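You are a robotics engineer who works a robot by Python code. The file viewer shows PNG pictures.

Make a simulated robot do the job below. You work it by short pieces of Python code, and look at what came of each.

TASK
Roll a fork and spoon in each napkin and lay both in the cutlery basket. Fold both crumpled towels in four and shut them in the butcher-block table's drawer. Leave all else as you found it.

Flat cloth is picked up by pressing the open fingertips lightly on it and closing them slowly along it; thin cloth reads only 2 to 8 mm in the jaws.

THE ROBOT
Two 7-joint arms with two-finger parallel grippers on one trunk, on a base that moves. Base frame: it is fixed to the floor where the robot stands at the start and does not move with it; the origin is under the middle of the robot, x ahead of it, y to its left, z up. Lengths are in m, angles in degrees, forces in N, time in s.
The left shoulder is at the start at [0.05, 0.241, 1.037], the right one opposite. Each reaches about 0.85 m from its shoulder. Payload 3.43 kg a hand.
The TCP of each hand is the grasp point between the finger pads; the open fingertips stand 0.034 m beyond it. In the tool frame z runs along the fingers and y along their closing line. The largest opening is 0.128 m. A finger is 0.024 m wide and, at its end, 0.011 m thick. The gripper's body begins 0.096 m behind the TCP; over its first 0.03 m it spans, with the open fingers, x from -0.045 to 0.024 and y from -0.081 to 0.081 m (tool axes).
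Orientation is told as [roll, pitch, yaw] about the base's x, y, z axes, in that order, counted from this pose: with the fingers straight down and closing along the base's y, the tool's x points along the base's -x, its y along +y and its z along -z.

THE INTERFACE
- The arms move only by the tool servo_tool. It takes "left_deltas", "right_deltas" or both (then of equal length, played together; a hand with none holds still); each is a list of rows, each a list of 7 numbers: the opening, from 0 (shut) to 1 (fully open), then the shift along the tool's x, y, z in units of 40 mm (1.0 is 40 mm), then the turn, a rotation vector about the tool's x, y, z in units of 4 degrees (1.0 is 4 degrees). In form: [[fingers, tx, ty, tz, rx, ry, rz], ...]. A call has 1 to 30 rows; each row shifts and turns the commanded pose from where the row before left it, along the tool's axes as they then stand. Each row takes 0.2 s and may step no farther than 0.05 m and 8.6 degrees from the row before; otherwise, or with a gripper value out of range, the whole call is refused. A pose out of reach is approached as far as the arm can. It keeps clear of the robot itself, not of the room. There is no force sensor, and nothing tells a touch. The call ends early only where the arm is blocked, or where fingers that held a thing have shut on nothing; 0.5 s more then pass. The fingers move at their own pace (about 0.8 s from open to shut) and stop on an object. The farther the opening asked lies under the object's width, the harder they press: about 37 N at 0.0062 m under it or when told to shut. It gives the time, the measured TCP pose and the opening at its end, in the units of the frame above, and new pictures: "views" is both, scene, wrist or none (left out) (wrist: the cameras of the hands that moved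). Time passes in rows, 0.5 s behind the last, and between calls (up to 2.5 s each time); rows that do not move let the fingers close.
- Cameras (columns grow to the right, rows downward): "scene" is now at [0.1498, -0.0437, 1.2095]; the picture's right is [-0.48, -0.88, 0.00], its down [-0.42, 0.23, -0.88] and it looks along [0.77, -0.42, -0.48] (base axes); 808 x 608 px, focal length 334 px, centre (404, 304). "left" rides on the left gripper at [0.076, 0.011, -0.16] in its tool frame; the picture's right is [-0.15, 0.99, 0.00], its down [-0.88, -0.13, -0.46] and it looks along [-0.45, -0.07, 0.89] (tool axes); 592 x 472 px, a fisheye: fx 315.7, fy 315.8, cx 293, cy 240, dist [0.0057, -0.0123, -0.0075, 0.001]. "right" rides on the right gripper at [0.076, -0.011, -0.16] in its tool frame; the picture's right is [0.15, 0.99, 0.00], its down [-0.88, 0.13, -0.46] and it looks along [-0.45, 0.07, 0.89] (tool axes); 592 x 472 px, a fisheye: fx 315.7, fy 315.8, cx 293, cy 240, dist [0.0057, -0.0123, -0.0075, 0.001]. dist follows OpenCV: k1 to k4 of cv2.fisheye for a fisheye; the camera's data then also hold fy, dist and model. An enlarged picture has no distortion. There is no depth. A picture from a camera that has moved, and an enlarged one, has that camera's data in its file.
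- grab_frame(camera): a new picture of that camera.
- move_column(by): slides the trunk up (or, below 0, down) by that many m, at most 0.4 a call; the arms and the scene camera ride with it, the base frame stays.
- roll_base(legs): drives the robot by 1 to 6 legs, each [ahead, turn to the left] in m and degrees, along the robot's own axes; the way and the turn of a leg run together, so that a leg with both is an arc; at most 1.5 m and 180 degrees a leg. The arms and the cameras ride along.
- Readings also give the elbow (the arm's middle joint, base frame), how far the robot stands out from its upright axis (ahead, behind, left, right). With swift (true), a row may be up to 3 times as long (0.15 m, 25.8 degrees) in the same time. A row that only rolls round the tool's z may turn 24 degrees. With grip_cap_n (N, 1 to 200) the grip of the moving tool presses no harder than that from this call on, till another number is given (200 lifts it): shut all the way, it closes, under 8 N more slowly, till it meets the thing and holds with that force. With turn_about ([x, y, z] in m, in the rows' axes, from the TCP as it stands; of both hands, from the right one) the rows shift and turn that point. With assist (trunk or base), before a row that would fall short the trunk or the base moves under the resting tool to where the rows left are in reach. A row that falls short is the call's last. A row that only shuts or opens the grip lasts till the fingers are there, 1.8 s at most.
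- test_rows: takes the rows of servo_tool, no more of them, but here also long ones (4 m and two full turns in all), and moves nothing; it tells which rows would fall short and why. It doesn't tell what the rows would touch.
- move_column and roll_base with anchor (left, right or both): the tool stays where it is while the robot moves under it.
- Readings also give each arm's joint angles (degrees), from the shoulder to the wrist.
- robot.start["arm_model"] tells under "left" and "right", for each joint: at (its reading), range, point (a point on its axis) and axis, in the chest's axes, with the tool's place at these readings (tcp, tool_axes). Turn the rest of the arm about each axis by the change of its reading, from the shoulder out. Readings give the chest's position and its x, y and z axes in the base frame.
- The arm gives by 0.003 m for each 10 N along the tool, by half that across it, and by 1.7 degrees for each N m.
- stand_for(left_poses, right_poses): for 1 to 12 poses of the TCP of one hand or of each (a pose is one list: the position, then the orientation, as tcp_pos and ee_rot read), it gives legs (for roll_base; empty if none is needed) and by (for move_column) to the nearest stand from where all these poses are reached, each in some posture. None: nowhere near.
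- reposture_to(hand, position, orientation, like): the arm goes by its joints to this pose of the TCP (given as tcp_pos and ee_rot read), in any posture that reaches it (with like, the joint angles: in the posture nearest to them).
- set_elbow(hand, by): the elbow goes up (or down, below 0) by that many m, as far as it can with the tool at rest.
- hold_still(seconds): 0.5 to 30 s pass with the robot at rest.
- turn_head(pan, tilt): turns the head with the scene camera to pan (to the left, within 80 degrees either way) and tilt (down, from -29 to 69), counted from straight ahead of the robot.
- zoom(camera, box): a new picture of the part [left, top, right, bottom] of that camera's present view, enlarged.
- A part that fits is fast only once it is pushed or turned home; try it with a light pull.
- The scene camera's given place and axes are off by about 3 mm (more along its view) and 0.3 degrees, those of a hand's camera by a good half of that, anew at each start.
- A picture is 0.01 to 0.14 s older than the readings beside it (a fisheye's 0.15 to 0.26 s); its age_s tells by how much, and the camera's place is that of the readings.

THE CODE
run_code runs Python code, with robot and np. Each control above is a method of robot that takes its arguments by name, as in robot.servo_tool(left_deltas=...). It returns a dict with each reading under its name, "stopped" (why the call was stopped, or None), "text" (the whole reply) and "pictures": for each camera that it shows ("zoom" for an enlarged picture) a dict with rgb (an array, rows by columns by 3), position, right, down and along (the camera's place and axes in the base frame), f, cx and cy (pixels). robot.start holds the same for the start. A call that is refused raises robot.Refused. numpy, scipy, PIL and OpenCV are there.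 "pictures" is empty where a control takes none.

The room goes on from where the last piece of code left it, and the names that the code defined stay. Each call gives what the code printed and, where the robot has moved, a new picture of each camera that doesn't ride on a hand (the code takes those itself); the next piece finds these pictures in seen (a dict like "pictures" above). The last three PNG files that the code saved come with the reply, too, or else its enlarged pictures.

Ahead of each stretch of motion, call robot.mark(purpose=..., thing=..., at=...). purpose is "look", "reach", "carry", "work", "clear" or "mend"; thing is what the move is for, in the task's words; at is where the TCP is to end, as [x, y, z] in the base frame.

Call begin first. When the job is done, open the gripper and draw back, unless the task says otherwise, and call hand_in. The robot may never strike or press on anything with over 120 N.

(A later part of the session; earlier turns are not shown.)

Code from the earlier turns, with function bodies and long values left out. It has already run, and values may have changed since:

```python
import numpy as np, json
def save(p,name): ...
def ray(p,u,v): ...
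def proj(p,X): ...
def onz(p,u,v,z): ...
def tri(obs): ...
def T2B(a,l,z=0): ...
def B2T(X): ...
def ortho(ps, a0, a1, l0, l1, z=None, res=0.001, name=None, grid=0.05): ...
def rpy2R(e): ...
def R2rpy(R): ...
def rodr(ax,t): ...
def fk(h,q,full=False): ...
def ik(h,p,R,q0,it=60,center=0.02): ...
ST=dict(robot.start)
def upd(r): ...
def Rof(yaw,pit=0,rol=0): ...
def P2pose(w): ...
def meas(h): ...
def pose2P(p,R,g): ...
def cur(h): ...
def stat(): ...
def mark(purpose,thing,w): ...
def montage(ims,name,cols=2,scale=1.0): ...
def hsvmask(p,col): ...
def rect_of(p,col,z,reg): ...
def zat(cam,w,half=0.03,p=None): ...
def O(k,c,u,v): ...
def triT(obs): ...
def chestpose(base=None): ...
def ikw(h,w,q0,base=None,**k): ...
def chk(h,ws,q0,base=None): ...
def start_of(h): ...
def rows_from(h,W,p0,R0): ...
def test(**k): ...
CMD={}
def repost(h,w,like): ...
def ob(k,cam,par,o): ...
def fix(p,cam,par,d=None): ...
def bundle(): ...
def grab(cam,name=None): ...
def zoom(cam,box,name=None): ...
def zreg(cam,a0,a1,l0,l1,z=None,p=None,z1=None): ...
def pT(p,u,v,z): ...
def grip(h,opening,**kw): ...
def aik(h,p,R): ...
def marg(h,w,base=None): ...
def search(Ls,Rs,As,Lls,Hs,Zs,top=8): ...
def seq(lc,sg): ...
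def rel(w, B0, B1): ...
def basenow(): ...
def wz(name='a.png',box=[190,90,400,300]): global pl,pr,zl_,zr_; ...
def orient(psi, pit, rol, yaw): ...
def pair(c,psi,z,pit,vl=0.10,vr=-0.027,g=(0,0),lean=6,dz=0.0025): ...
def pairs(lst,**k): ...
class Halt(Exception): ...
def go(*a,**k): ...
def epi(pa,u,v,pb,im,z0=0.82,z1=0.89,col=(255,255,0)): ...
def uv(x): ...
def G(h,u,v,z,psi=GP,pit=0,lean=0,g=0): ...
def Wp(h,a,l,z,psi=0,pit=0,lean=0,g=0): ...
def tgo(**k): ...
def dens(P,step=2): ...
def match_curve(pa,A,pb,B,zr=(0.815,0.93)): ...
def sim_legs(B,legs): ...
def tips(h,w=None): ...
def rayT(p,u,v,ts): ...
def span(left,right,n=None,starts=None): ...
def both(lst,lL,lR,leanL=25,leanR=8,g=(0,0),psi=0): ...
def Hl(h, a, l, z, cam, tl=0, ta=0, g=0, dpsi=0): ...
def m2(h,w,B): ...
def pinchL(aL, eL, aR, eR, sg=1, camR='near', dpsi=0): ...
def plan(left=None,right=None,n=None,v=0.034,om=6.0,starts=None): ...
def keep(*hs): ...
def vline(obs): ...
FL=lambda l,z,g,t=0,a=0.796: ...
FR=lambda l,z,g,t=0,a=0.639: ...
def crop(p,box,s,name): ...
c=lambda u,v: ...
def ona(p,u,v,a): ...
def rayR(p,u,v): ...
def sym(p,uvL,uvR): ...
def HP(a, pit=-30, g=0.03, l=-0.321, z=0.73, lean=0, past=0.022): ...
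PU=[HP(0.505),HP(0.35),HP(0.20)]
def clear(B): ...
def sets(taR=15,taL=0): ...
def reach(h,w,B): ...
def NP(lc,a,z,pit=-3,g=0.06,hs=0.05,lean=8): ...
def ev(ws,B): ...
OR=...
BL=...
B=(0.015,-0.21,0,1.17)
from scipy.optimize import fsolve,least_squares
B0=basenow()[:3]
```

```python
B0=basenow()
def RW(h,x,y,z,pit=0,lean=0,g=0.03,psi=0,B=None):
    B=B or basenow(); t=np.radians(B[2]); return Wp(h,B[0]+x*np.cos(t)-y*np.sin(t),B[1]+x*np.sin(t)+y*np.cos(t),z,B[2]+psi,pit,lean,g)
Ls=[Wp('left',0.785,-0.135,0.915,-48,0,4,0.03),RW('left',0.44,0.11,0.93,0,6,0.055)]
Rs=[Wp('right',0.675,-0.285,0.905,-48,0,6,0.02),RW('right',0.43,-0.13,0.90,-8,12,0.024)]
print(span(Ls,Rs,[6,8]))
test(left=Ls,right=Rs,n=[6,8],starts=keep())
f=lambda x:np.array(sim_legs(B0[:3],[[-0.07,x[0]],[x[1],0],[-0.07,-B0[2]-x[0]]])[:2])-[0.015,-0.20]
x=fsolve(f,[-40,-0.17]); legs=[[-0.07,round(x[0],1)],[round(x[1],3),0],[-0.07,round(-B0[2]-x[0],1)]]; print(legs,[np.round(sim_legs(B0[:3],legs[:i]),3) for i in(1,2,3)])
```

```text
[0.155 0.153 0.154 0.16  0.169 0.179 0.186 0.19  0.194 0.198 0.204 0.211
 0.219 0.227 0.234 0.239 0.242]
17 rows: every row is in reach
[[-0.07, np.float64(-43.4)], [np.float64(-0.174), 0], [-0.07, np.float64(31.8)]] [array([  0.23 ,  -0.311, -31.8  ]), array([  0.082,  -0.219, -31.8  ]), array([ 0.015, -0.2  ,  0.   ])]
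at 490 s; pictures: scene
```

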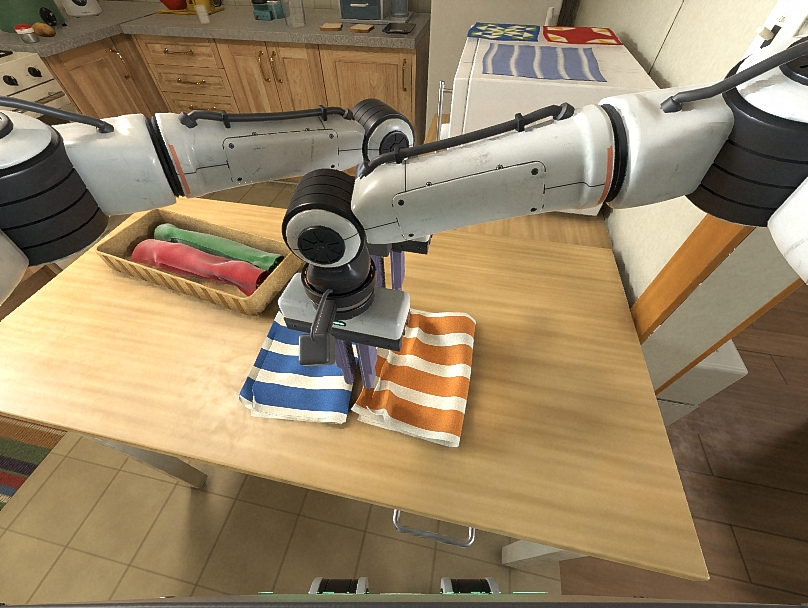

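```python
mark('clear','orange towel',Rs[-1])
go(left=Ls,right=Rs,n=[6,8],starts=keep())
B=basenow(); t=np.radians(B[2]); Rb=np.array([[np.cos(t),np.sin(t),0],[-np.sin(t),np.cos(t),0],[0,0,1]])
for h in('left','right'): print(h,(Rb@(B2T(np.array(ST[h+'_elbow']))-[B[0],B[1],0])).round(3))
print(ST['stands out'])
pl=grab('left');pr=grab('right'); montage([pl,pr],'a.png')
z=zreg('scene',0.55,0.87,-0.38,0.03); TW=z; ortho(z,0.55,0.87,-0.38,0.03,res=0.0005,name='o.png',z=0.824)
```

```text
left 17 rows -> [0.7055, -0.1264, 0.9299, -78.3278, -1.3092, -5.8568, 0.0554] err [-0.0002, 0.0003, -0.0001] [102.4, 36.1, -100.3, 104.9, 101.2, -79.1, -22.8]
right 17 rows -> [0.7446, -0.3643, 0.9008, 101.6497, -5.2636, 13.3222, 0.0247] err [0.0004, -0.0005, 0.0008] [101.8, 47.4, -105.3, 118.0, 90.8, -66.5, -20.6]
left [0.308 0.408 1.223]
right [ 0.27  -0.457  1.21 ]
[0.5, 0.28, 0.47, 0.52]
at 494 s; pictures: scene, a.png, o.png
```

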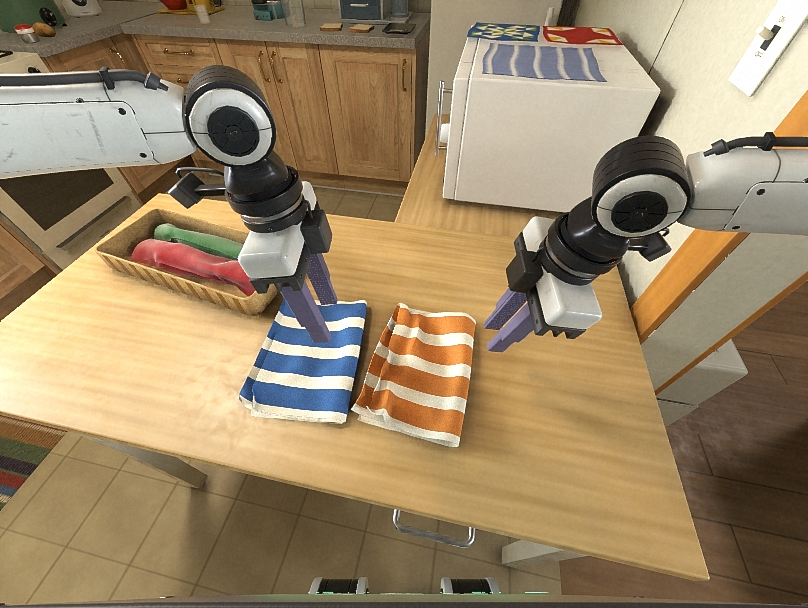

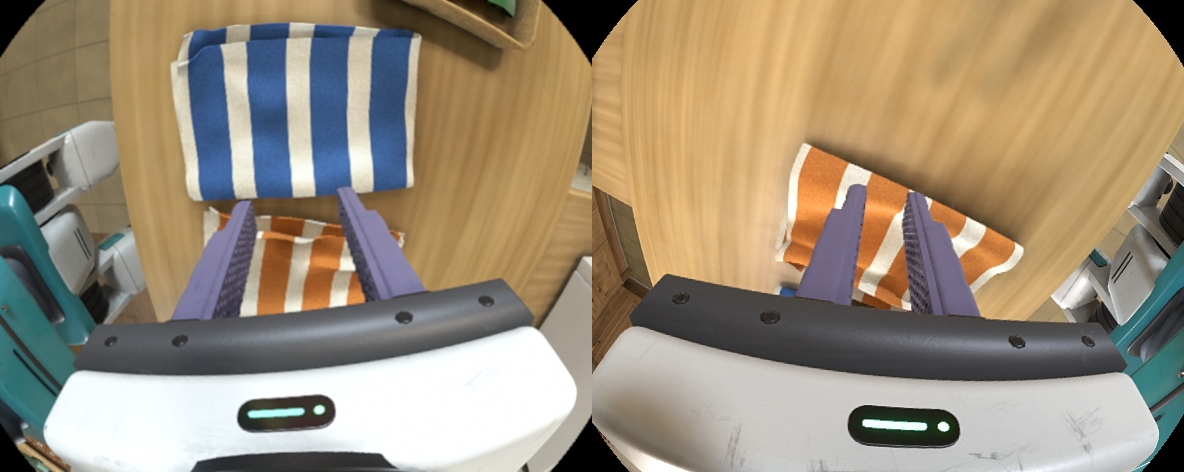

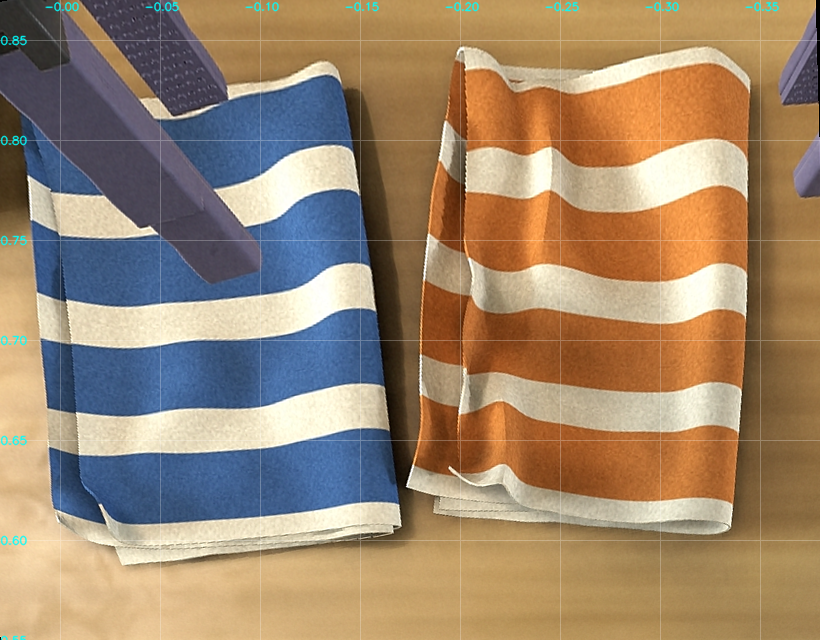

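```python
zb1=zoom('left',[0,100,180,360]); zb2=zoom('right',[430,130,592,400]); montage([zb1,zb2],'a.png')
zb3=zoom('left',[0,370,100,472],'b.png')
```

```text
at 494 s; pictures: a.png, b.png
```

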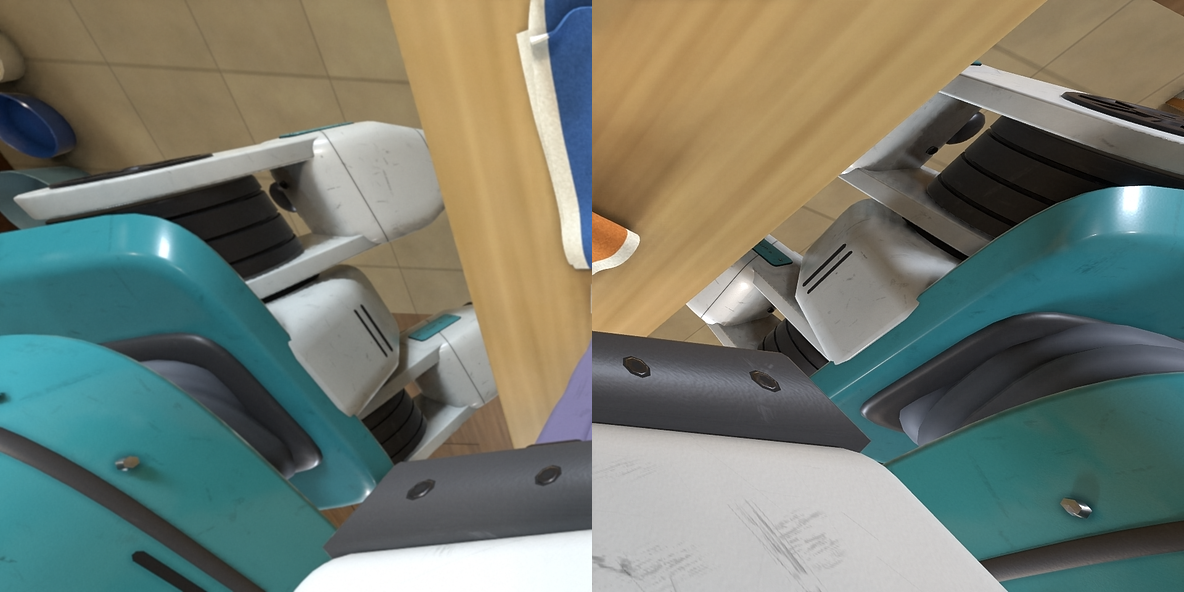

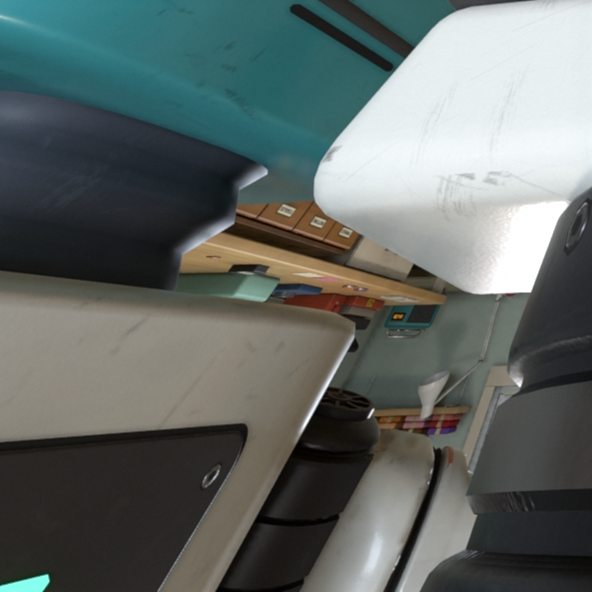

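```python
def toR(X): return (Rb@(np.array(X)-[B[0],B[1],0])).round(3)
for uv in ((76,140),(40,157),(20,95),(22,60),(50,175),(0,200),(0,0),(100,0)): print('floor',uv,pT(zb1,*uv,0.03))
for nm,a_,b_ in (('slot top',(361,307),(845-592,246)),('slot bot',(391,353),(805-592,285)),('pelvis notch L',(292,345),(835-592,362)),('waist corner L',(178,235),None)):
    if b_: X,e=triT([(zb1,*a_),(zb2,*b_)]); print(nm,toR(X),e)
print('sym slot',sym(zb1,(361,307),(354,311)))
print('sym notch',sym(zb1,(292,345),(356,416)), sym(zb2,(835-592,364),(918-592,300)))
print('sym waist corner',sym(zb1,(170,245),(362,492)))
o=B2T(zb3['position'])
for uv in ((340,380),(190,270),(240,210),(500,400),(400,300)):
    d=np.array(zb3['along'])+(uv[0]-zb3['cx'])/zb3['f']*np.array(zb3['right'])+(uv[1]-zb3['cy'])/zb3['f']*np.array(zb3['down']); d=B2T(d)
    print(uv,[(o+d*(ll-o[1])/d[1]).round(3) for ll in(-0.645,-0.78)])
zb4=zoom('left',[0,70,90,200],'b.png')
```

```text
floor (76, 140) [-0.737 -0.295  0.03 ]
floor (40, 157) [-0.8456 -0.3377  0.03  ]
floor (20, 95) [-0.7891 -0.2064  0.03  ]
floor (22, 60) [-0.7334 -0.1384  0.03  ]
floor (50, 175) [-0.8539 -0.3789  0.03  ]
floor (0, 200) [-1.0182 -0.4469  0.03  ]
floor (0, 0) [-0.6956 -0.0355  0.03  ]
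floor (100, 0) [-0.5032 -0.0247  0.03  ]
slot top [-0.013  0.003  0.652] [0.0004, 0.0004]
slot bot [ 0.09  -0.005  0.755] [0.0012, 0.0012]
pelvis notch L [0.053 0.042 0.799] [0.0003, 0.0003]
sym slot (array([-0.018,  0.001,  0.646]), array([-0.024,  0.001,  0.652]))
sym notch (array([0.058, 0.044, 0.803]), array([0.059, 0.044, 0.801])) (array([0.05 , 0.046, 0.798]), array([0.051, 0.046, 0.797]))
sym waist corner (array([0.024, 0.141, 0.799]), array([0.013, 0.141, 0.813]))
(340, 380) [array([ 0.341, -0.645,  1.114]), array([ 0.263, -0.78 ,  1.113])]
(190, 270) [array([ 0.136, -0.645,  1.05 ]), array([ 0.013, -0.78 ,  1.036])]
(240, 210) [array([ 0.135, -0.645,  1.009]), array([ 0.013, -0.78 ,  0.985])]
(500, 400) [array([ 0.486, -0.645,  1.126]), array([ 0.441, -0.78 ,  1.128])]
(400, 300) [array([ 0.357, -0.645,  1.071]), array([ 0.283, -0.78 ,  1.062])]
at 494 s; pictures: b.png
```

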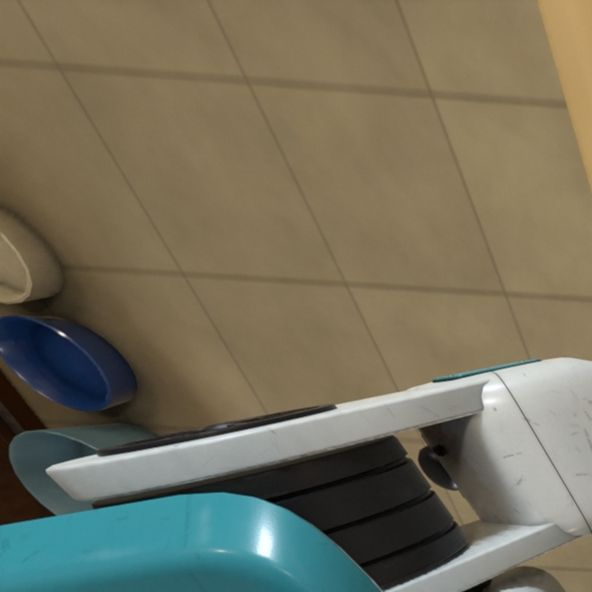

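```python
B0=basenow()
f=lambda x:np.array(sim_legs(B0[:3],[[-0.03,x[0]],[x[1],0],[-0.04,-B0[2]-x[0]]])[:2])-[0.02,-0.205]
x=fsolve(f,[-40,-0.2]); legs=[[-0.03,round(float(x[0]),1)],[round(float(x[1]),3),0],[-0.04,round(float(-B0[2]-x[0]),1)]]; print(legs,[np.round(sim_legs(B0[:3],legs[:i]),3) for i in(1,2,3)])
mark('reach','drawer',HP(0.505,-35))
upd(robot.roll_base(legs=legs)); print(basenow())
for h in ('left','right'): CMD[h]=start_of(h); print(cur(h).round(3))
pl=grab('left');pr=grab('right'); montage([pl,pr],'a.png')
```

```text
[[-0.03, -38.3], [-0.234, 0], [-0.04, 26.7]] [array([  0.268,  -0.319, -26.7  ]), array([  0.058,  -0.214, -26.7  ]), array([ 0.02 , -0.205,  0.   ])]
(np.float64(0.021834335795371914), np.float64(-0.20504241458872588), np.float64(-0.6999999999999993), np.float64(1.1683))
[ 4.6300e-01 -1.0100e-01  9.3000e-01 -9.0894e+01 -4.0000e-03 -6.1010e+00
  5.5000e-02]
[ 4.5100e-01 -3.4000e-01  9.0000e-01  8.9499e+01 -8.0270e+00  1.2049e+01
  2.5000e-02]
at 499 s; pictures: scene, a.png
```

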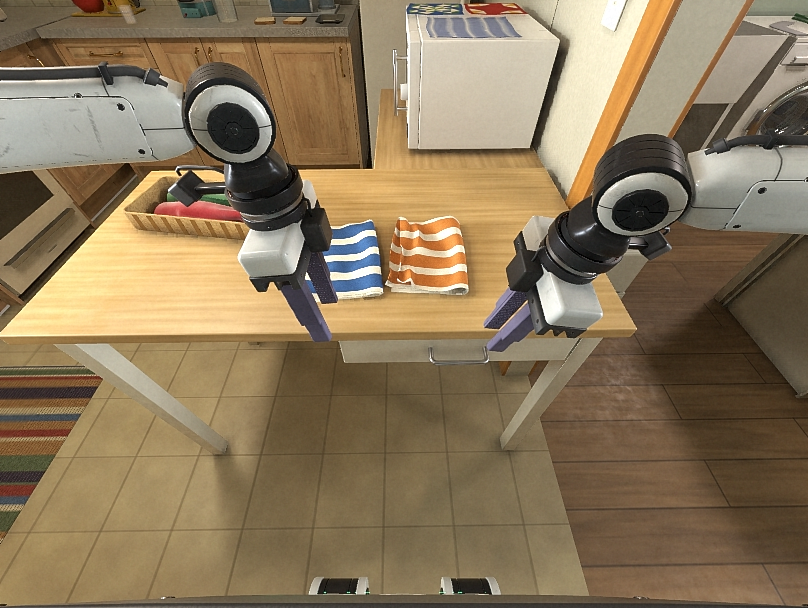

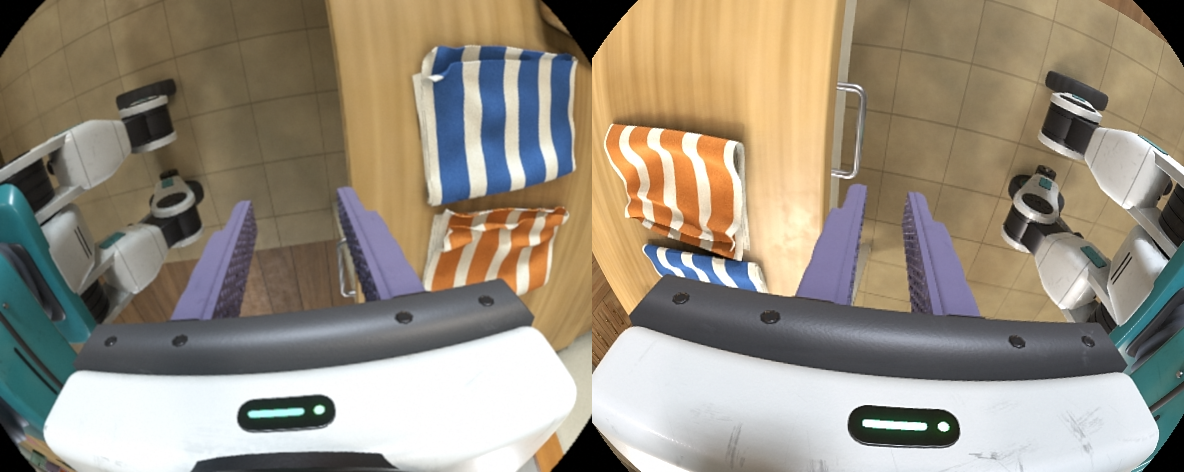

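```python
hs_=zoom('scene',[405,320,515,390]); hr_=zoom('right',[195,70,315,190]); save(hs_,'a.png'); save(hr_,'b.png')
for p in (hs_,hr_): print(proj(p,np.array([T2B(0.505,-0.2656,0.730),T2B(0.505,-0.3755,0.730),T2B(0.538,-0.2656,0.730),T2B(0.538,-0.3755,0.730),T2B(0.52,-0.32,0.82)])).round(0).tolist())
```

```text
[[206.0, 368.0], [617.0, 363.0], [197.0, 263.0], [596.0, 257.0], [449.0, 122.0]]
[[360.0, 533.0], [394.0, 133.0], [253.0, 511.0], [265.0, 108.0], [215.0, 480.0]]
at 499 s; pictures: a.png, b.png
```

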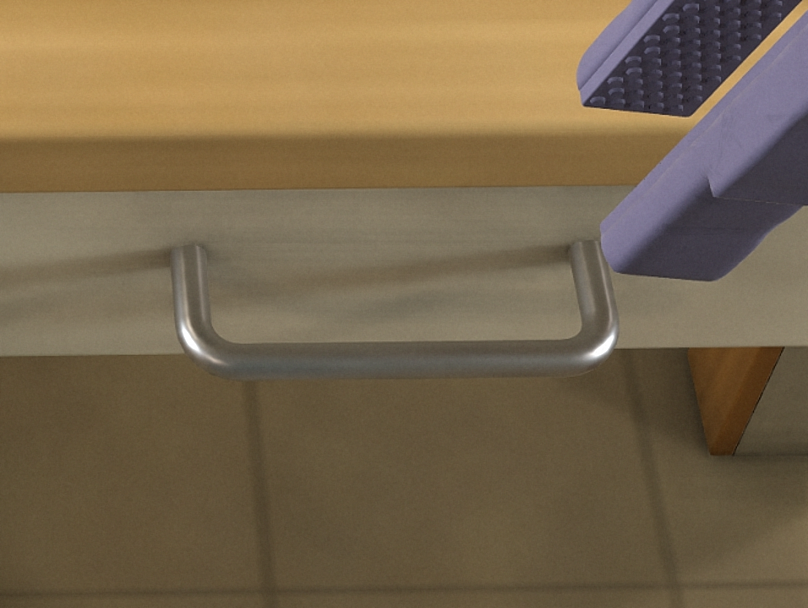

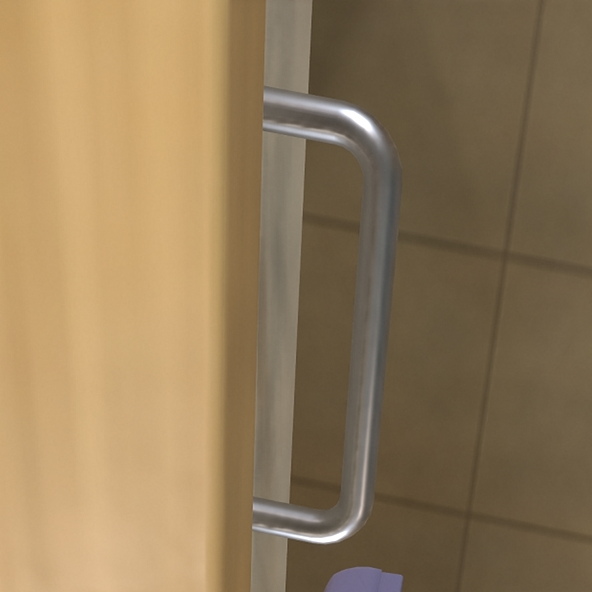

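```python
Lc=triT([(hs_,195,362),(hr_,353,530)]); Rc=triT([(hs_,605,357),(hr_,386,131)]); print(Lc,Rc)
zb_=(Lc[0][2]+Rc[0][2])/2; ab_=(Lc[0][0]+Rc[0][0])/2; lb_=(Lc[0][1]+Rc[0][1])/2
print(pT(hs_,188,251,zb_),pT(hs_,586,247,zb_))
def HQ(d,pit,g,back=0,lean=20): return HP(ab_-d,pit,g,l=lb_-0.003,z=zb_,lean=lean,past=0.016-back)
pre=HQ(0,-38,0.026,back=0.06); at=HQ(0,-38,0.024)
print(np.round(pre,3),np.round(at,3),tips('right',at))
def body(w):
    p,R=P2pose(w); P=np.array([B2T(p+R@np.array([x,y,z])) for x in(-0.045,0.024) for y in(-0.081,0.081) for z in(-0.096,-0.126)]); return P.round(3)
print(body(at))
pull=[HQ(d,p,0.0) for d,p in ((0.05,-33),(0.10,-26),(0.15,-18),(0.20,-10),(0.25,-2),(0.30,6),(0.33,10))]
test(right=[pre,at]+pull,n=[7,3]+[2]*7,starts=keep('right'))
```

```text
([0.5085, -0.2636, 0.7262], [0.0006, 0.0006]) ([0.5086, -0.3742, 0.7258], [0.0006, 0.0006])
[ 0.5444 -0.2638  0.726 ] [ 0.544  -0.3746  0.726 ]
[ 4.83e-01 -3.37e-01  7.59e-01  9.00e+01 -3.80e+01  2.00e+01  2.60e-02] [ 5.18e-01 -3.16e-01  7.14e-01  9.00e+01 -3.80e+01  2.00e+01  2.40e-02] {(1, 1): [0.5109, -0.3277, 0.7035], (1, -1): [0.5058, -0.3052, 0.71], (-1, 1): [0.5298, -0.3277, 0.7183], (-1, -1): [0.5247, -0.3052, 0.7248]}
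[[ 0.497 -0.319  0.872]
 [ 0.48  -0.329  0.895]
 [ 0.369 -0.319  0.773]
 [ 0.352 -0.329  0.795]
 [ 0.511 -0.383  0.854]
 [ 0.494 -0.394  0.876]
 [ 0.384 -0.383  0.754]
 [ 0.366 -0.394  0.776]]
24 rows: every row is in reach
at 499 s; pictures: scene
```

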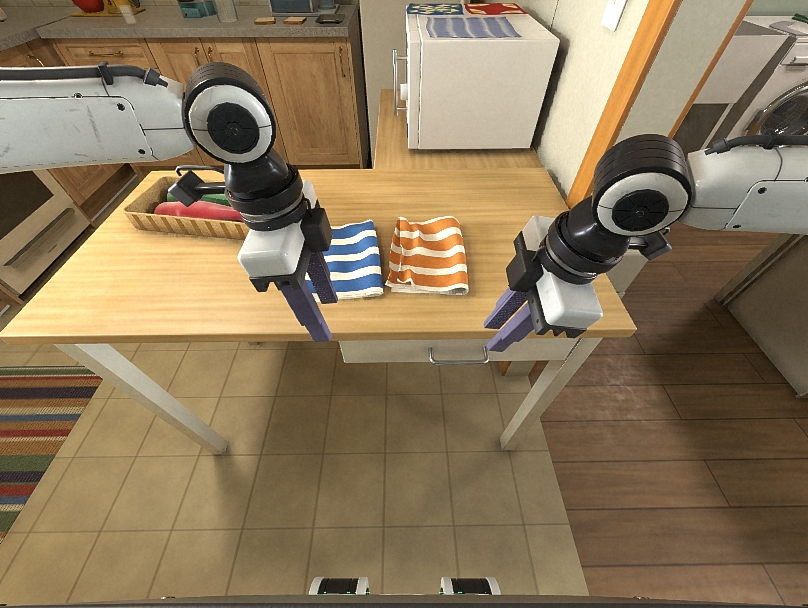

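```python
mark('reach','drawer',at)
go(right=[pre,at],n=[7,4],starts=keep('right'))
pr=grab('right'); z=zoom('right',[170,80,420,330],'a.png')
```

```text
right 11 rows -> [0.5173, -0.3163, 0.7144, 89.9482, -37.9651, 20.031, 0.0247] err [-0.0005, 0.0001, 0.0003] [65.5, 44.7, -110.7, 108.4, 10.5, -39.0, 9.5]
at 501 s; pictures: scene, a.png
```

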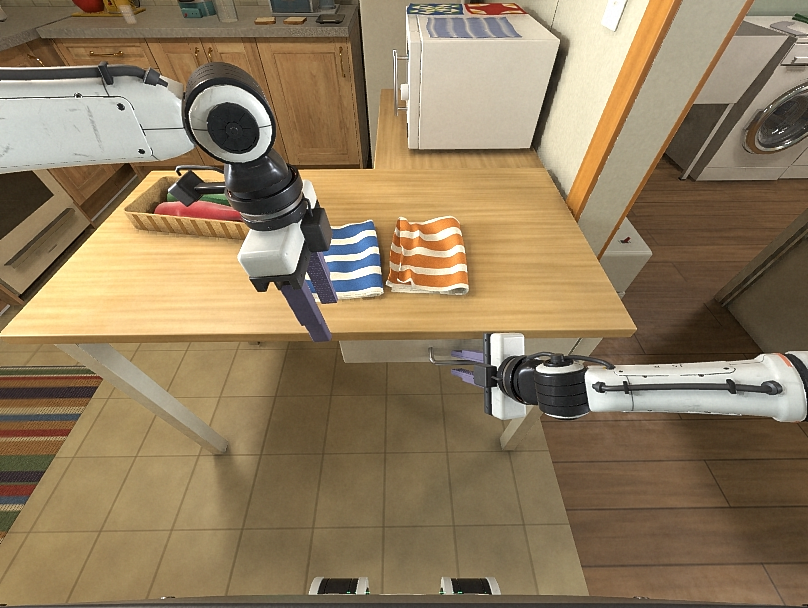

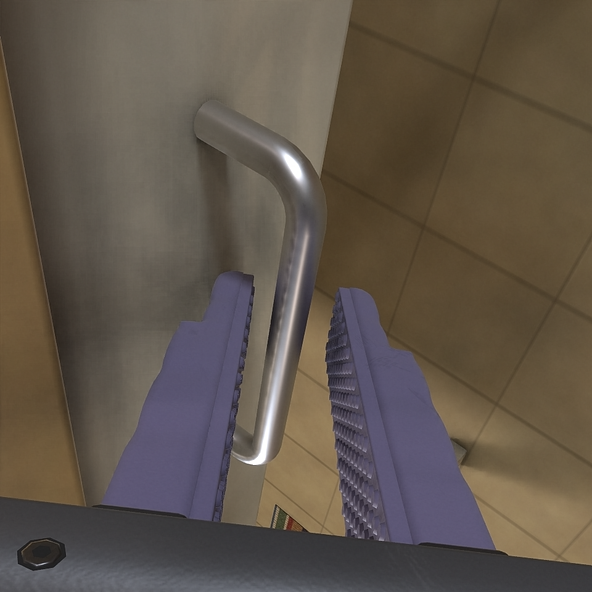

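```python
grip('right',0)
mark('work','drawer',HQ(0.2,-10,0))
go(right=[HQ(0.012,-38,0),HQ(0.04,-35,0)],n=[3,3],starts=keep('right'))
z=zoom('right',[170,80,420,330],'a.png')
```

```text
grip [0.0095]
right 6 rows -> [0.486, -0.3165, 0.717, 90.3578, -36.0604, 19.7071, 0.0097] err [0.0088, -0.0, 0.0033] [65.8, 46.7, -112.2, 114.2, 10.3, -42.6, 10.2]
at 503 s; pictures: scene, a.png
```

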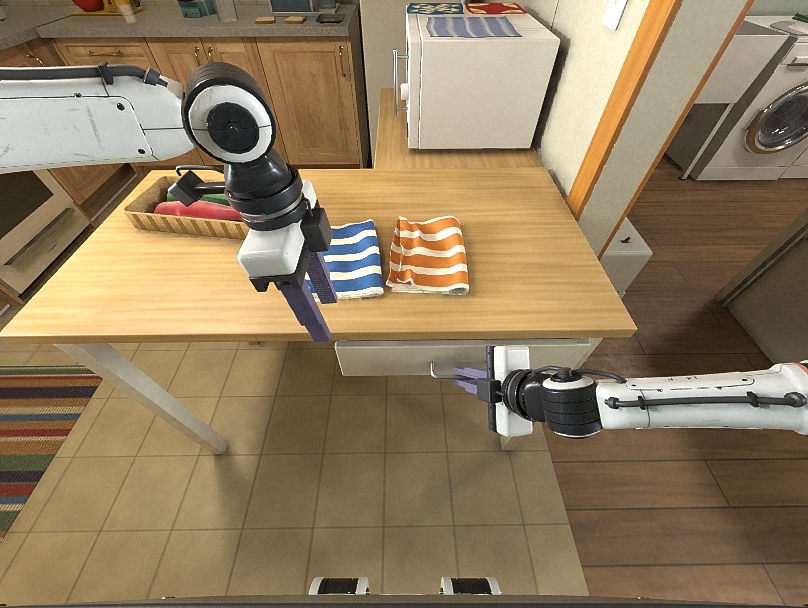

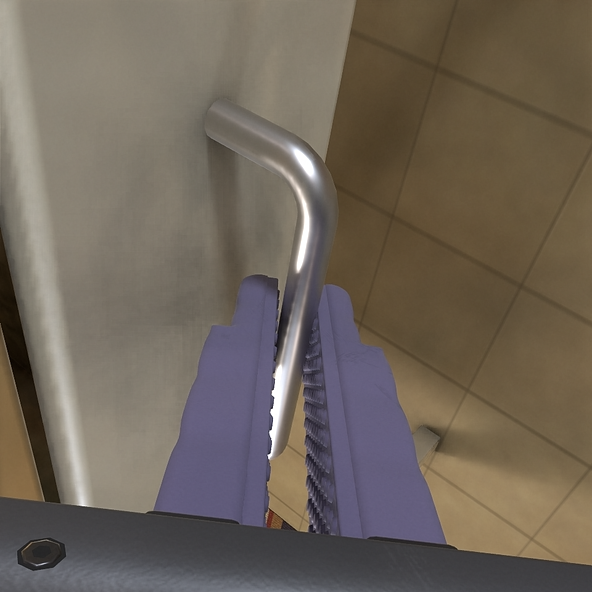

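```python
hs_=zoom('scene',[410,335,510,410],'a.png')
def barpos(p,uvs):
    P=np.array([pT(p,u,v,zb_) for u,v in uvs]); return P
print(barpos(z,[(318,215),(303,300),(292,360)]))
p,R=meas('right'); 
for X in barpos(z,[(303,300),(292,360)]):
    X2=X.copy(); X2[1]=lb_-0.003; print(R.T@(T2B(*X2)-p))
```

```text
[[ 0.4777 -0.3615  0.726 ]
 [ 0.477  -0.334   0.726 ]
 [ 0.4766 -0.31    0.726 ]]
[0.00087807 0.002009   0.02033762]
[0.00079665 0.00233185 0.02011596]
at 503 s; pictures: a.png
```

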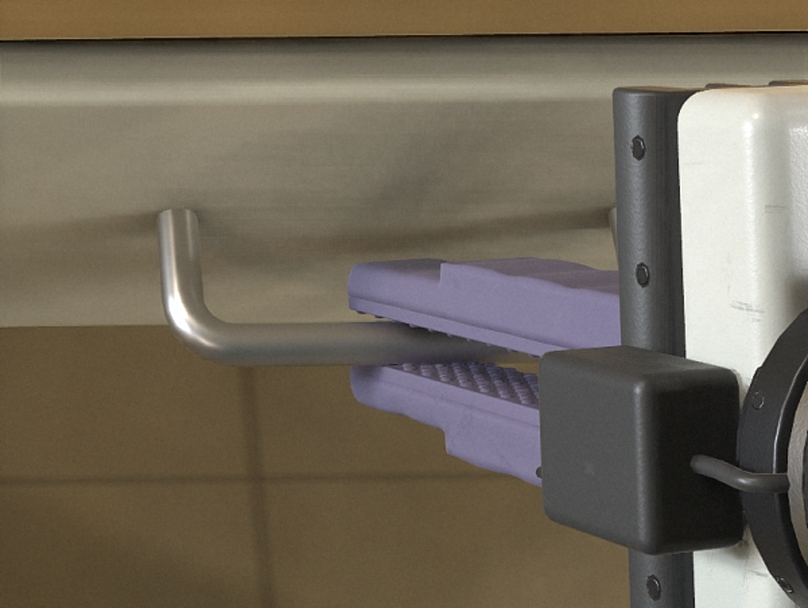

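```python
Q=lambda d,p:HQ(d,p,0,back=-0.001)
mark('work','drawer',Q(0.21,-5))
tgo(right=[Q(0.08,-24),Q(0.13,-14),Q(0.21,-5)],n=[3,3,5],starts=keep('right'))
pl=grab('left');pr=grab('right'); montage([pl,pr],'a.png')
```

```text
right 11 rows -> [0.3097, -0.3164, 0.7156, 90.4186, -6.649, 19.589, 0.0097] err [0.0098, -0.0003, 0.0055] [74.6, 50.2, -121.3, 130.2, 42.8, -46.7, 4.0]
at 506 s; pictures: scene, a.png
```

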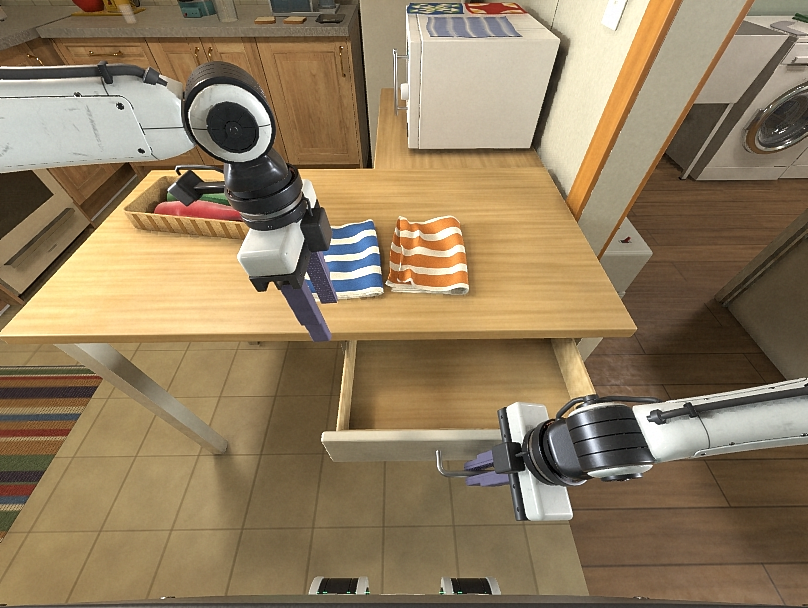

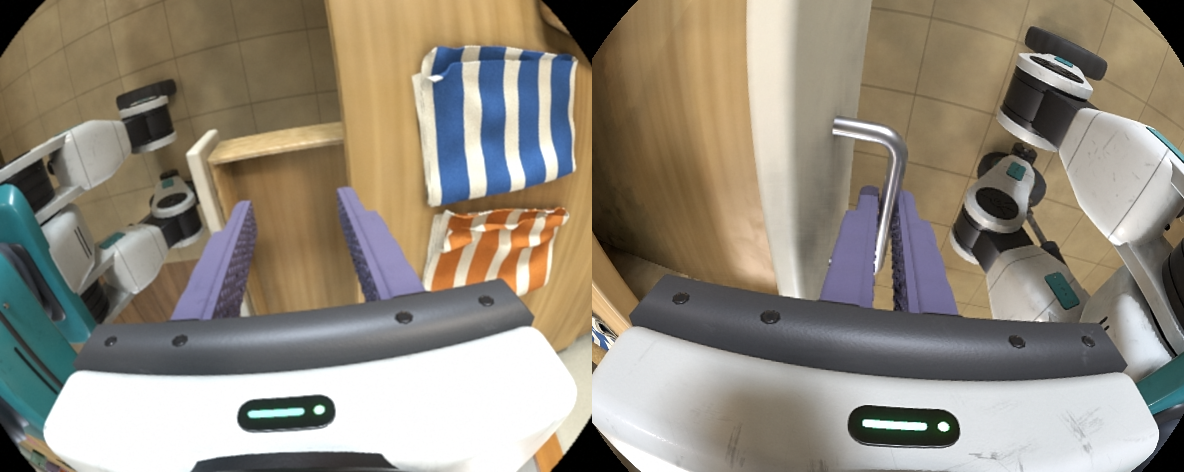

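```python
Q=lambda d,p:HQ(d,p,0,back=0.002)
mark('work','drawer',Q(0.335,8))
for d,p,n in ((0.255,0,4),(0.295,4,4),(0.335,8,4)):
    tgo(right=[Q(d,p)],n=[n],starts=keep('right') if d==0.255 else {'right':CMD['right'].copy()})
    e=cur('right')[0]-Q(d,p)[0]
    if e>0.0135: print('more drag',e); break
pl=grab('left');pr=grab('right'); montage([pl,pr],'a.png')
```

```text
right 4 rows -> [0.2628, -0.3163, 0.7156, 90.4907, -1.6251, 19.6237, 0.0097] err [0.0092, 0.0008, 0.0027] [72.5, 51.3, -122.2, 134.1, 43.4, -48.5, 5.4]
right 4 rows -> [0.2211, -0.3162, 0.7157, 90.4458, 2.6905, 19.9012, 0.0097] err [0.0084, 0.0009, 0.0028] [71.1, 51.8, -124.3, 137.1, 42.9, -48.8, 7.7]
Traceback (most recent call last):
  File "code232", line 4, in <module>
    tgo(right=[Q(d,p)],n=[n],starts=keep('right') if d==0.255 else {'right':CMD['right'].copy()})
    ~~~^^^^^^^^^^^^^^^^^^^^^^^^^^^^^^^^^^^^^^^^^^^^^^^^^^^^^^^^^^^^^^^^^^^^^^^^^^^^^^^^^^^^^^^^^^
  File "code83", line 7, in tgo
    if 'every row is in reach' not in t: raise Halt(t)
                                         ^^^^^^^^^^^^^
Halt: right hand would fall short: row 4 (row 4: the arm would meet the robot's body; short by 0.003 m and 0.0 degrees; no clear posture reaches the last pose from here; it does with the base -0.1 m ahead and 0.0 to the left; it does with the tool turned by [-7.0, 12.0, 5.0] degrees about the base axes; with assist the robot looks for a place from which the rows are in reach)
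at 508 s; pictures: scene
```

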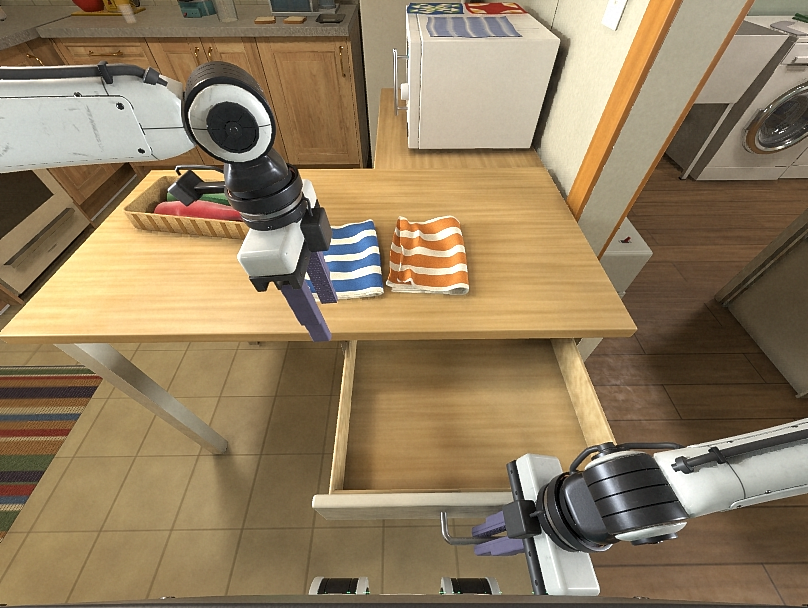

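```python
for d,p in ((0.33,7),(0.327,7),(0.322,6),(0.318,6)):
    try:
        mark('work','drawer',Q(d,p)); tgo(right=[Q(d,p)],n=[4],starts={'right':CMD['right'].copy()}); break
    except Halt as e: print(d,str(e)[:110])
pl=grab('left');pr=grab('right'); montage([pl,pr],'a.png')
DZ=zoom('scene',[290,320,650,590],'b.png')
```

```text
right 4 rows -> [0.1847, -0.3161, 0.7156, 90.4495, 5.6973, 20.0565, 0.0097] err [0.0077, 0.001, 0.0027] [67.8, 52.4, -125.1, 139.8, 40.3, -50.3, 9.9]
at 510 s; pictures: scene, a.png, b.png
```

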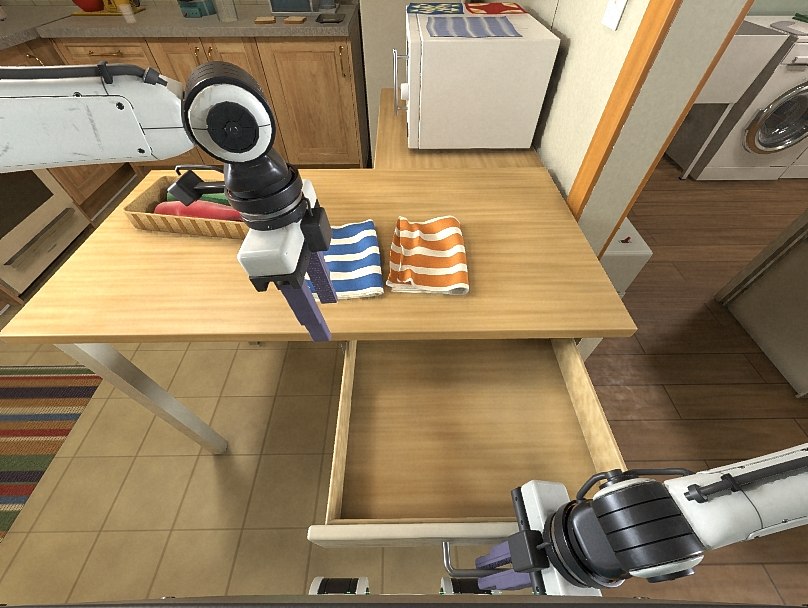

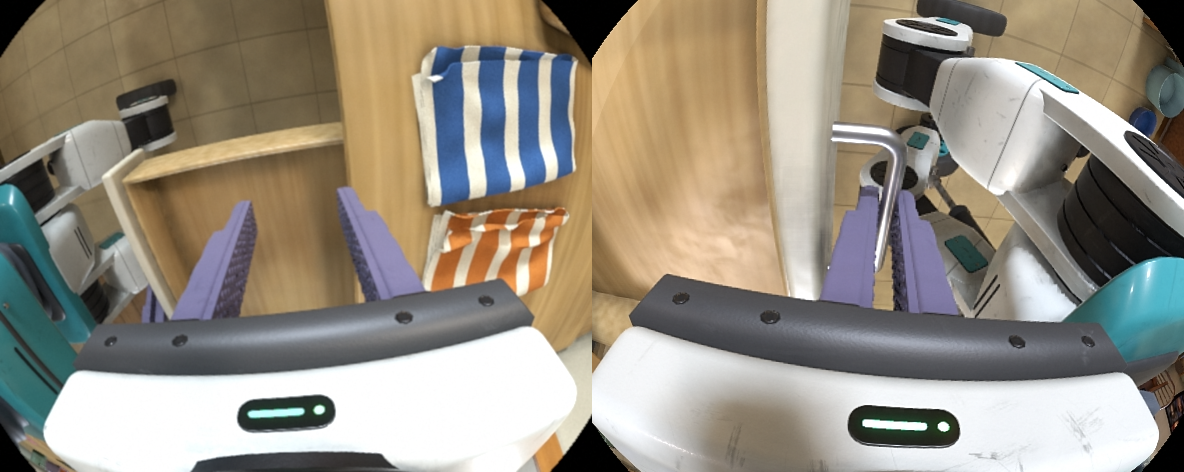

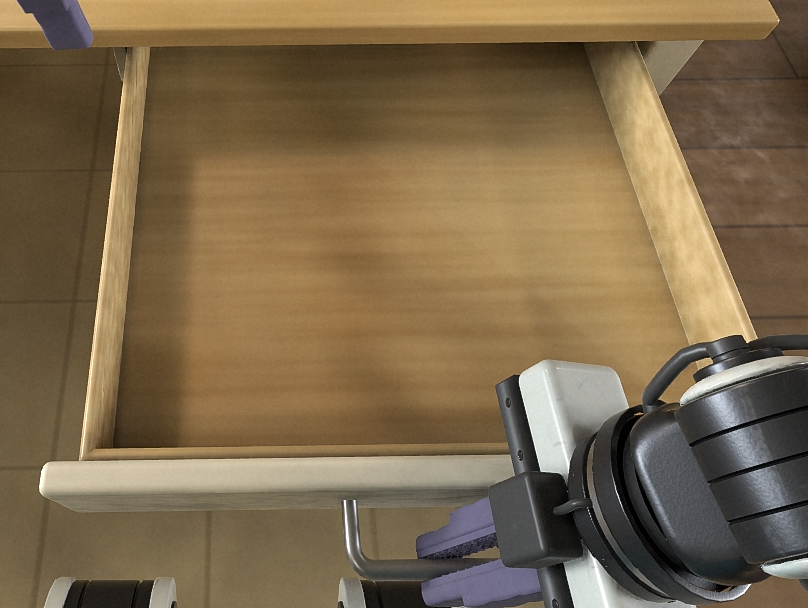

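```python
for zz in (0.67,0.68,0.69,0.70):
    Lf=[pT(DZ,149,60,zz),pT(DZ,114,440,zz)]; Rf=[pT(DZ,587,48,zz),pT(DZ,690,345,zz)]
    print(zz,Lf,Rf,(Lf[1][1]+Rf[1][1])/2)
for zz in (0.75,0.765,0.78): print(zz,'tops',pT(DZ,134,60,zz),pT(DZ,92,449,zz),pT(DZ,637,44,zz),pT(DZ,745,335,zz),'front top',pT(DZ,45,462,zz))
dl=zoom('left',[90,110,250,330],'a.png'); dr=zoom('right',[0,180,240,340],'b.png')
```

```text
0.67 [array([ 0.5866, -0.1026,  0.67  ]), array([ 0.2622, -0.1026,  0.67  ])] [array([ 0.5942, -0.5446,  0.67  ]), array([ 0.3187, -0.5419,  0.67  ])] -0.32225000000000004
0.68 [array([ 0.58  , -0.1042,  0.68  ]), array([ 0.2608, -0.1042,  0.68  ])] [array([ 0.5875, -0.5393,  0.68  ]), array([ 0.3164, -0.5366,  0.68  ])] -0.32039999999999996
0.69 [array([ 0.5735, -0.1058,  0.69  ]), array([ 0.2594, -0.1058,  0.69  ])] [array([ 0.5809, -0.5339,  0.69  ]), array([ 0.3141, -0.5313,  0.69  ])] -0.31855
0.7 [array([ 0.567 , -0.1074,  0.7   ]), array([ 0.258 , -0.1075,  0.7   ])] [array([ 0.5742, -0.5286,  0.7   ]), array([ 0.3118, -0.526 ,  0.7   ])] -0.31675000000000003
0.75 tops [ 0.5346 -0.1024  0.75  ] [ 0.2463 -0.1023  0.75  ] [ 0.5446 -0.5474  0.75  ] [ 0.3059 -0.5393  0.75  ] front top [ 0.2399 -0.074   0.75  ]
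0.765 tops [ 0.5248 -0.1051  0.765 ] [ 0.2443 -0.105   0.765 ] [ 0.5345 -0.5381  0.765 ] [ 0.3023 -0.5302  0.765 ] front top [ 0.2381 -0.0775  0.765 ]
0.78 tops [ 0.515  -0.1079  0.78  ] [ 0.2423 -0.1078  0.78  ] [ 0.5244 -0.5288  0.78  ] [ 0.2987 -0.5212  0.78  ] front top [ 0.2363 -0.0811  0.78  ]
at 510 s; pictures: a.png, b.png
```

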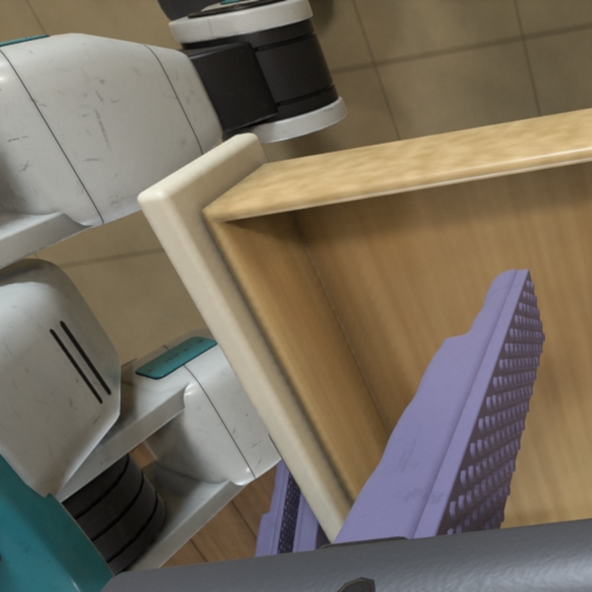

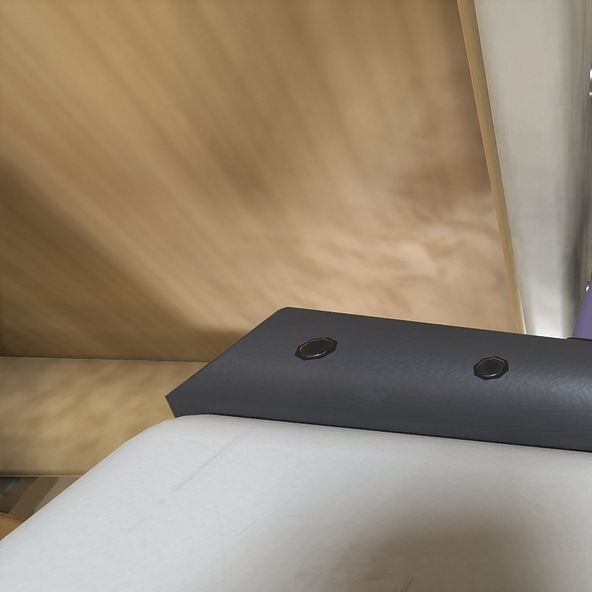

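```python
for zz in (0.675,0.685,0.695):
    print(zz,'scene left floor l',pT(DZ,130,250,zz)[1],'right cam',pT(dr,20,357,zz),pT(dr,200,362,zz),'left cam front floor',pT(dl,300,235,zz),pT(dl,385,425,zz))
print('inner top corner',triT([(DZ,93,449),(dl,218,222)]),'front top corner',triT([(DZ,47,463),(dl,150,203)]))
```

```text
0.675 scene left floor l -0.1022 right cam [ 0.6411 -0.0705  0.675 ] [ 0.5211 -0.0705  0.675 ] left cam front floor [ 0.2357 -0.1512  0.675 ] [ 0.2355 -0.3195  0.675 ]
0.685 scene left floor l -0.1038 right cam [ 0.6188 -0.0901  0.685 ] [ 0.505  -0.0901  0.685 ] left cam front floor [ 0.2411 -0.1478  0.685 ] [ 0.2409 -0.3123  0.685 ]
0.695 scene left floor l -0.1054 right cam [ 0.5966 -0.1097  0.695 ] [ 0.489  -0.1097  0.695 ] left cam front floor [ 0.2465 -0.1444  0.695 ] [ 0.2463 -0.3051  0.695 ]
inner top corner ([0.2445, -0.1059, 0.7652], [0.0003, 0.0003]) front top corner ([0.2341, -0.0843, 0.791], [0.0007, 0.0007])
at 510 s; pictures: none, as the robot has not moved
```

```python
ZF=0.692
def PP(aL,aR,lL,lR,z,pit,g,psi=0,lean=6):
    return Wp('left',aL,lL,z,psi,pit,lean,g),Wp('right',aR,lR,z,psi,pit,lean,g)
def go2(ws,n,t=False,**k):
    f=test if t else tgo
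    return f(left=[w[0] for w in ws],right=[w[1] for w in ws],n=n,starts=k.pop('starts',None) or keep(),**k)
CMD['right']=start_of('right')
up1=HQ(0.323,5,0.024,back=0.045); up2=Wp('right',0.27,-0.37,0.86,0,0,15,0.04)
pre=PP(0.620,0.613,-0.216,-0.314,0.86,-3.4,0.056,-3)
on=PP(0.622,0.615,-0.216,-0.314,0.8205,-3.4,0.056,-3)
car=[PP(0.56,0.555,-0.23,-0.328,0.97,0,0),PP(0.505,0.505,-0.30,-0.398,1.02,0,0),PP(0.505,0.505,-0.36,-0.458,0.89,0,0),PP(0.41,0.41,-0.36,-0.458,0.79,4,0),PP(0.31,0.31,-0.36,-0.458,0.70,8,0),PP(0.28,0.28,-0.36,-0.458,0.705,8,0.02)]
c=start_of('left')
for k in range(1,len(car)+1,5):
    test(left=[c,c,pre[0],on[0]]+[w[0] for w in car[:k]],right=[up1,up2,pre[1],on[1]]+[w[1] for w in car[:k]],n=[1,2,6,1]+[3]*k,starts=keep())
```

```text
21 rows: right hand would fall short: row 1, 2, 3, 4 (row 1: joint 4 at its end (1 is at the shoulder); short by 0.012 m and 0.0 degrees; another posture of the arm reaches the last pose; with assist the robot looks for a place from which the rows are in reach)
39 rows: right hand would fall short: row 1, 2, 3, 4, 5 (row 1: joint 4 at its end (1 is at the shoulder); short by 0.012 m and 0.0 degrees; another posture of the arm reaches the last pose; with assist the robot looks for a place from which the rows are in reach)
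at 510 s; pictures: scene
```

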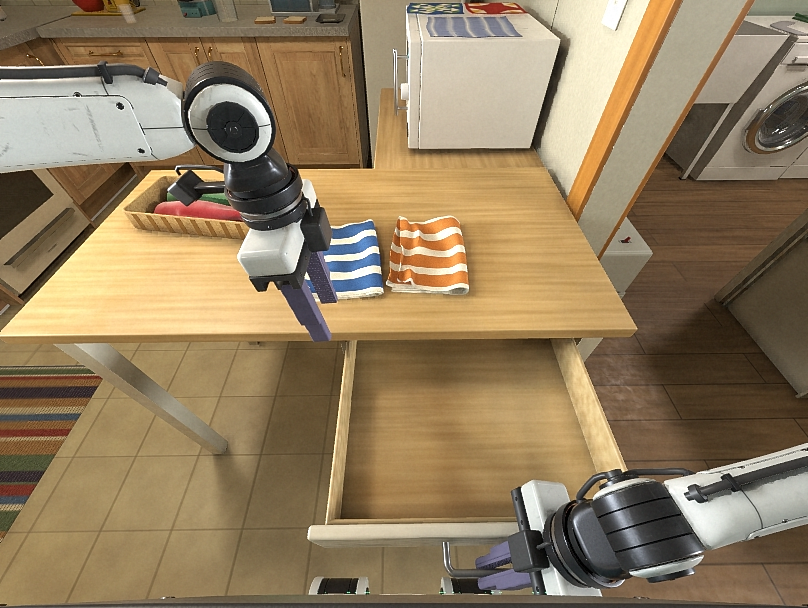

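```python
up=[Wp('right',0.184,-0.326,0.745,0,6,31,0.024),Wp('right',0.186,-0.345,0.808,0,8,45,0.03),Wp('right',0.30,-0.355,0.835,0,6,33,0.045)]
print([round(reach('right',w,basenow()),3) for w in [CMD['right']]+up])
for k in (0,3,6):
    test(left=[c,c,c,pre[0],on[0]]+[w[0] for w in car[:k]],right=up+[pre[1],on[1]]+[w[1] for w in car[:k]],n=[1,2,2,5,1]+[3]*k,starts=keep())
```

```text
[np.float64(0.247), np.float64(0.238), np.float64(0.24), np.float64(0.282)]
18 rows: every row is in reach
30 rows: every row is in reach
41 rows: every row is in reach
at 510 s; pictures: scene
```

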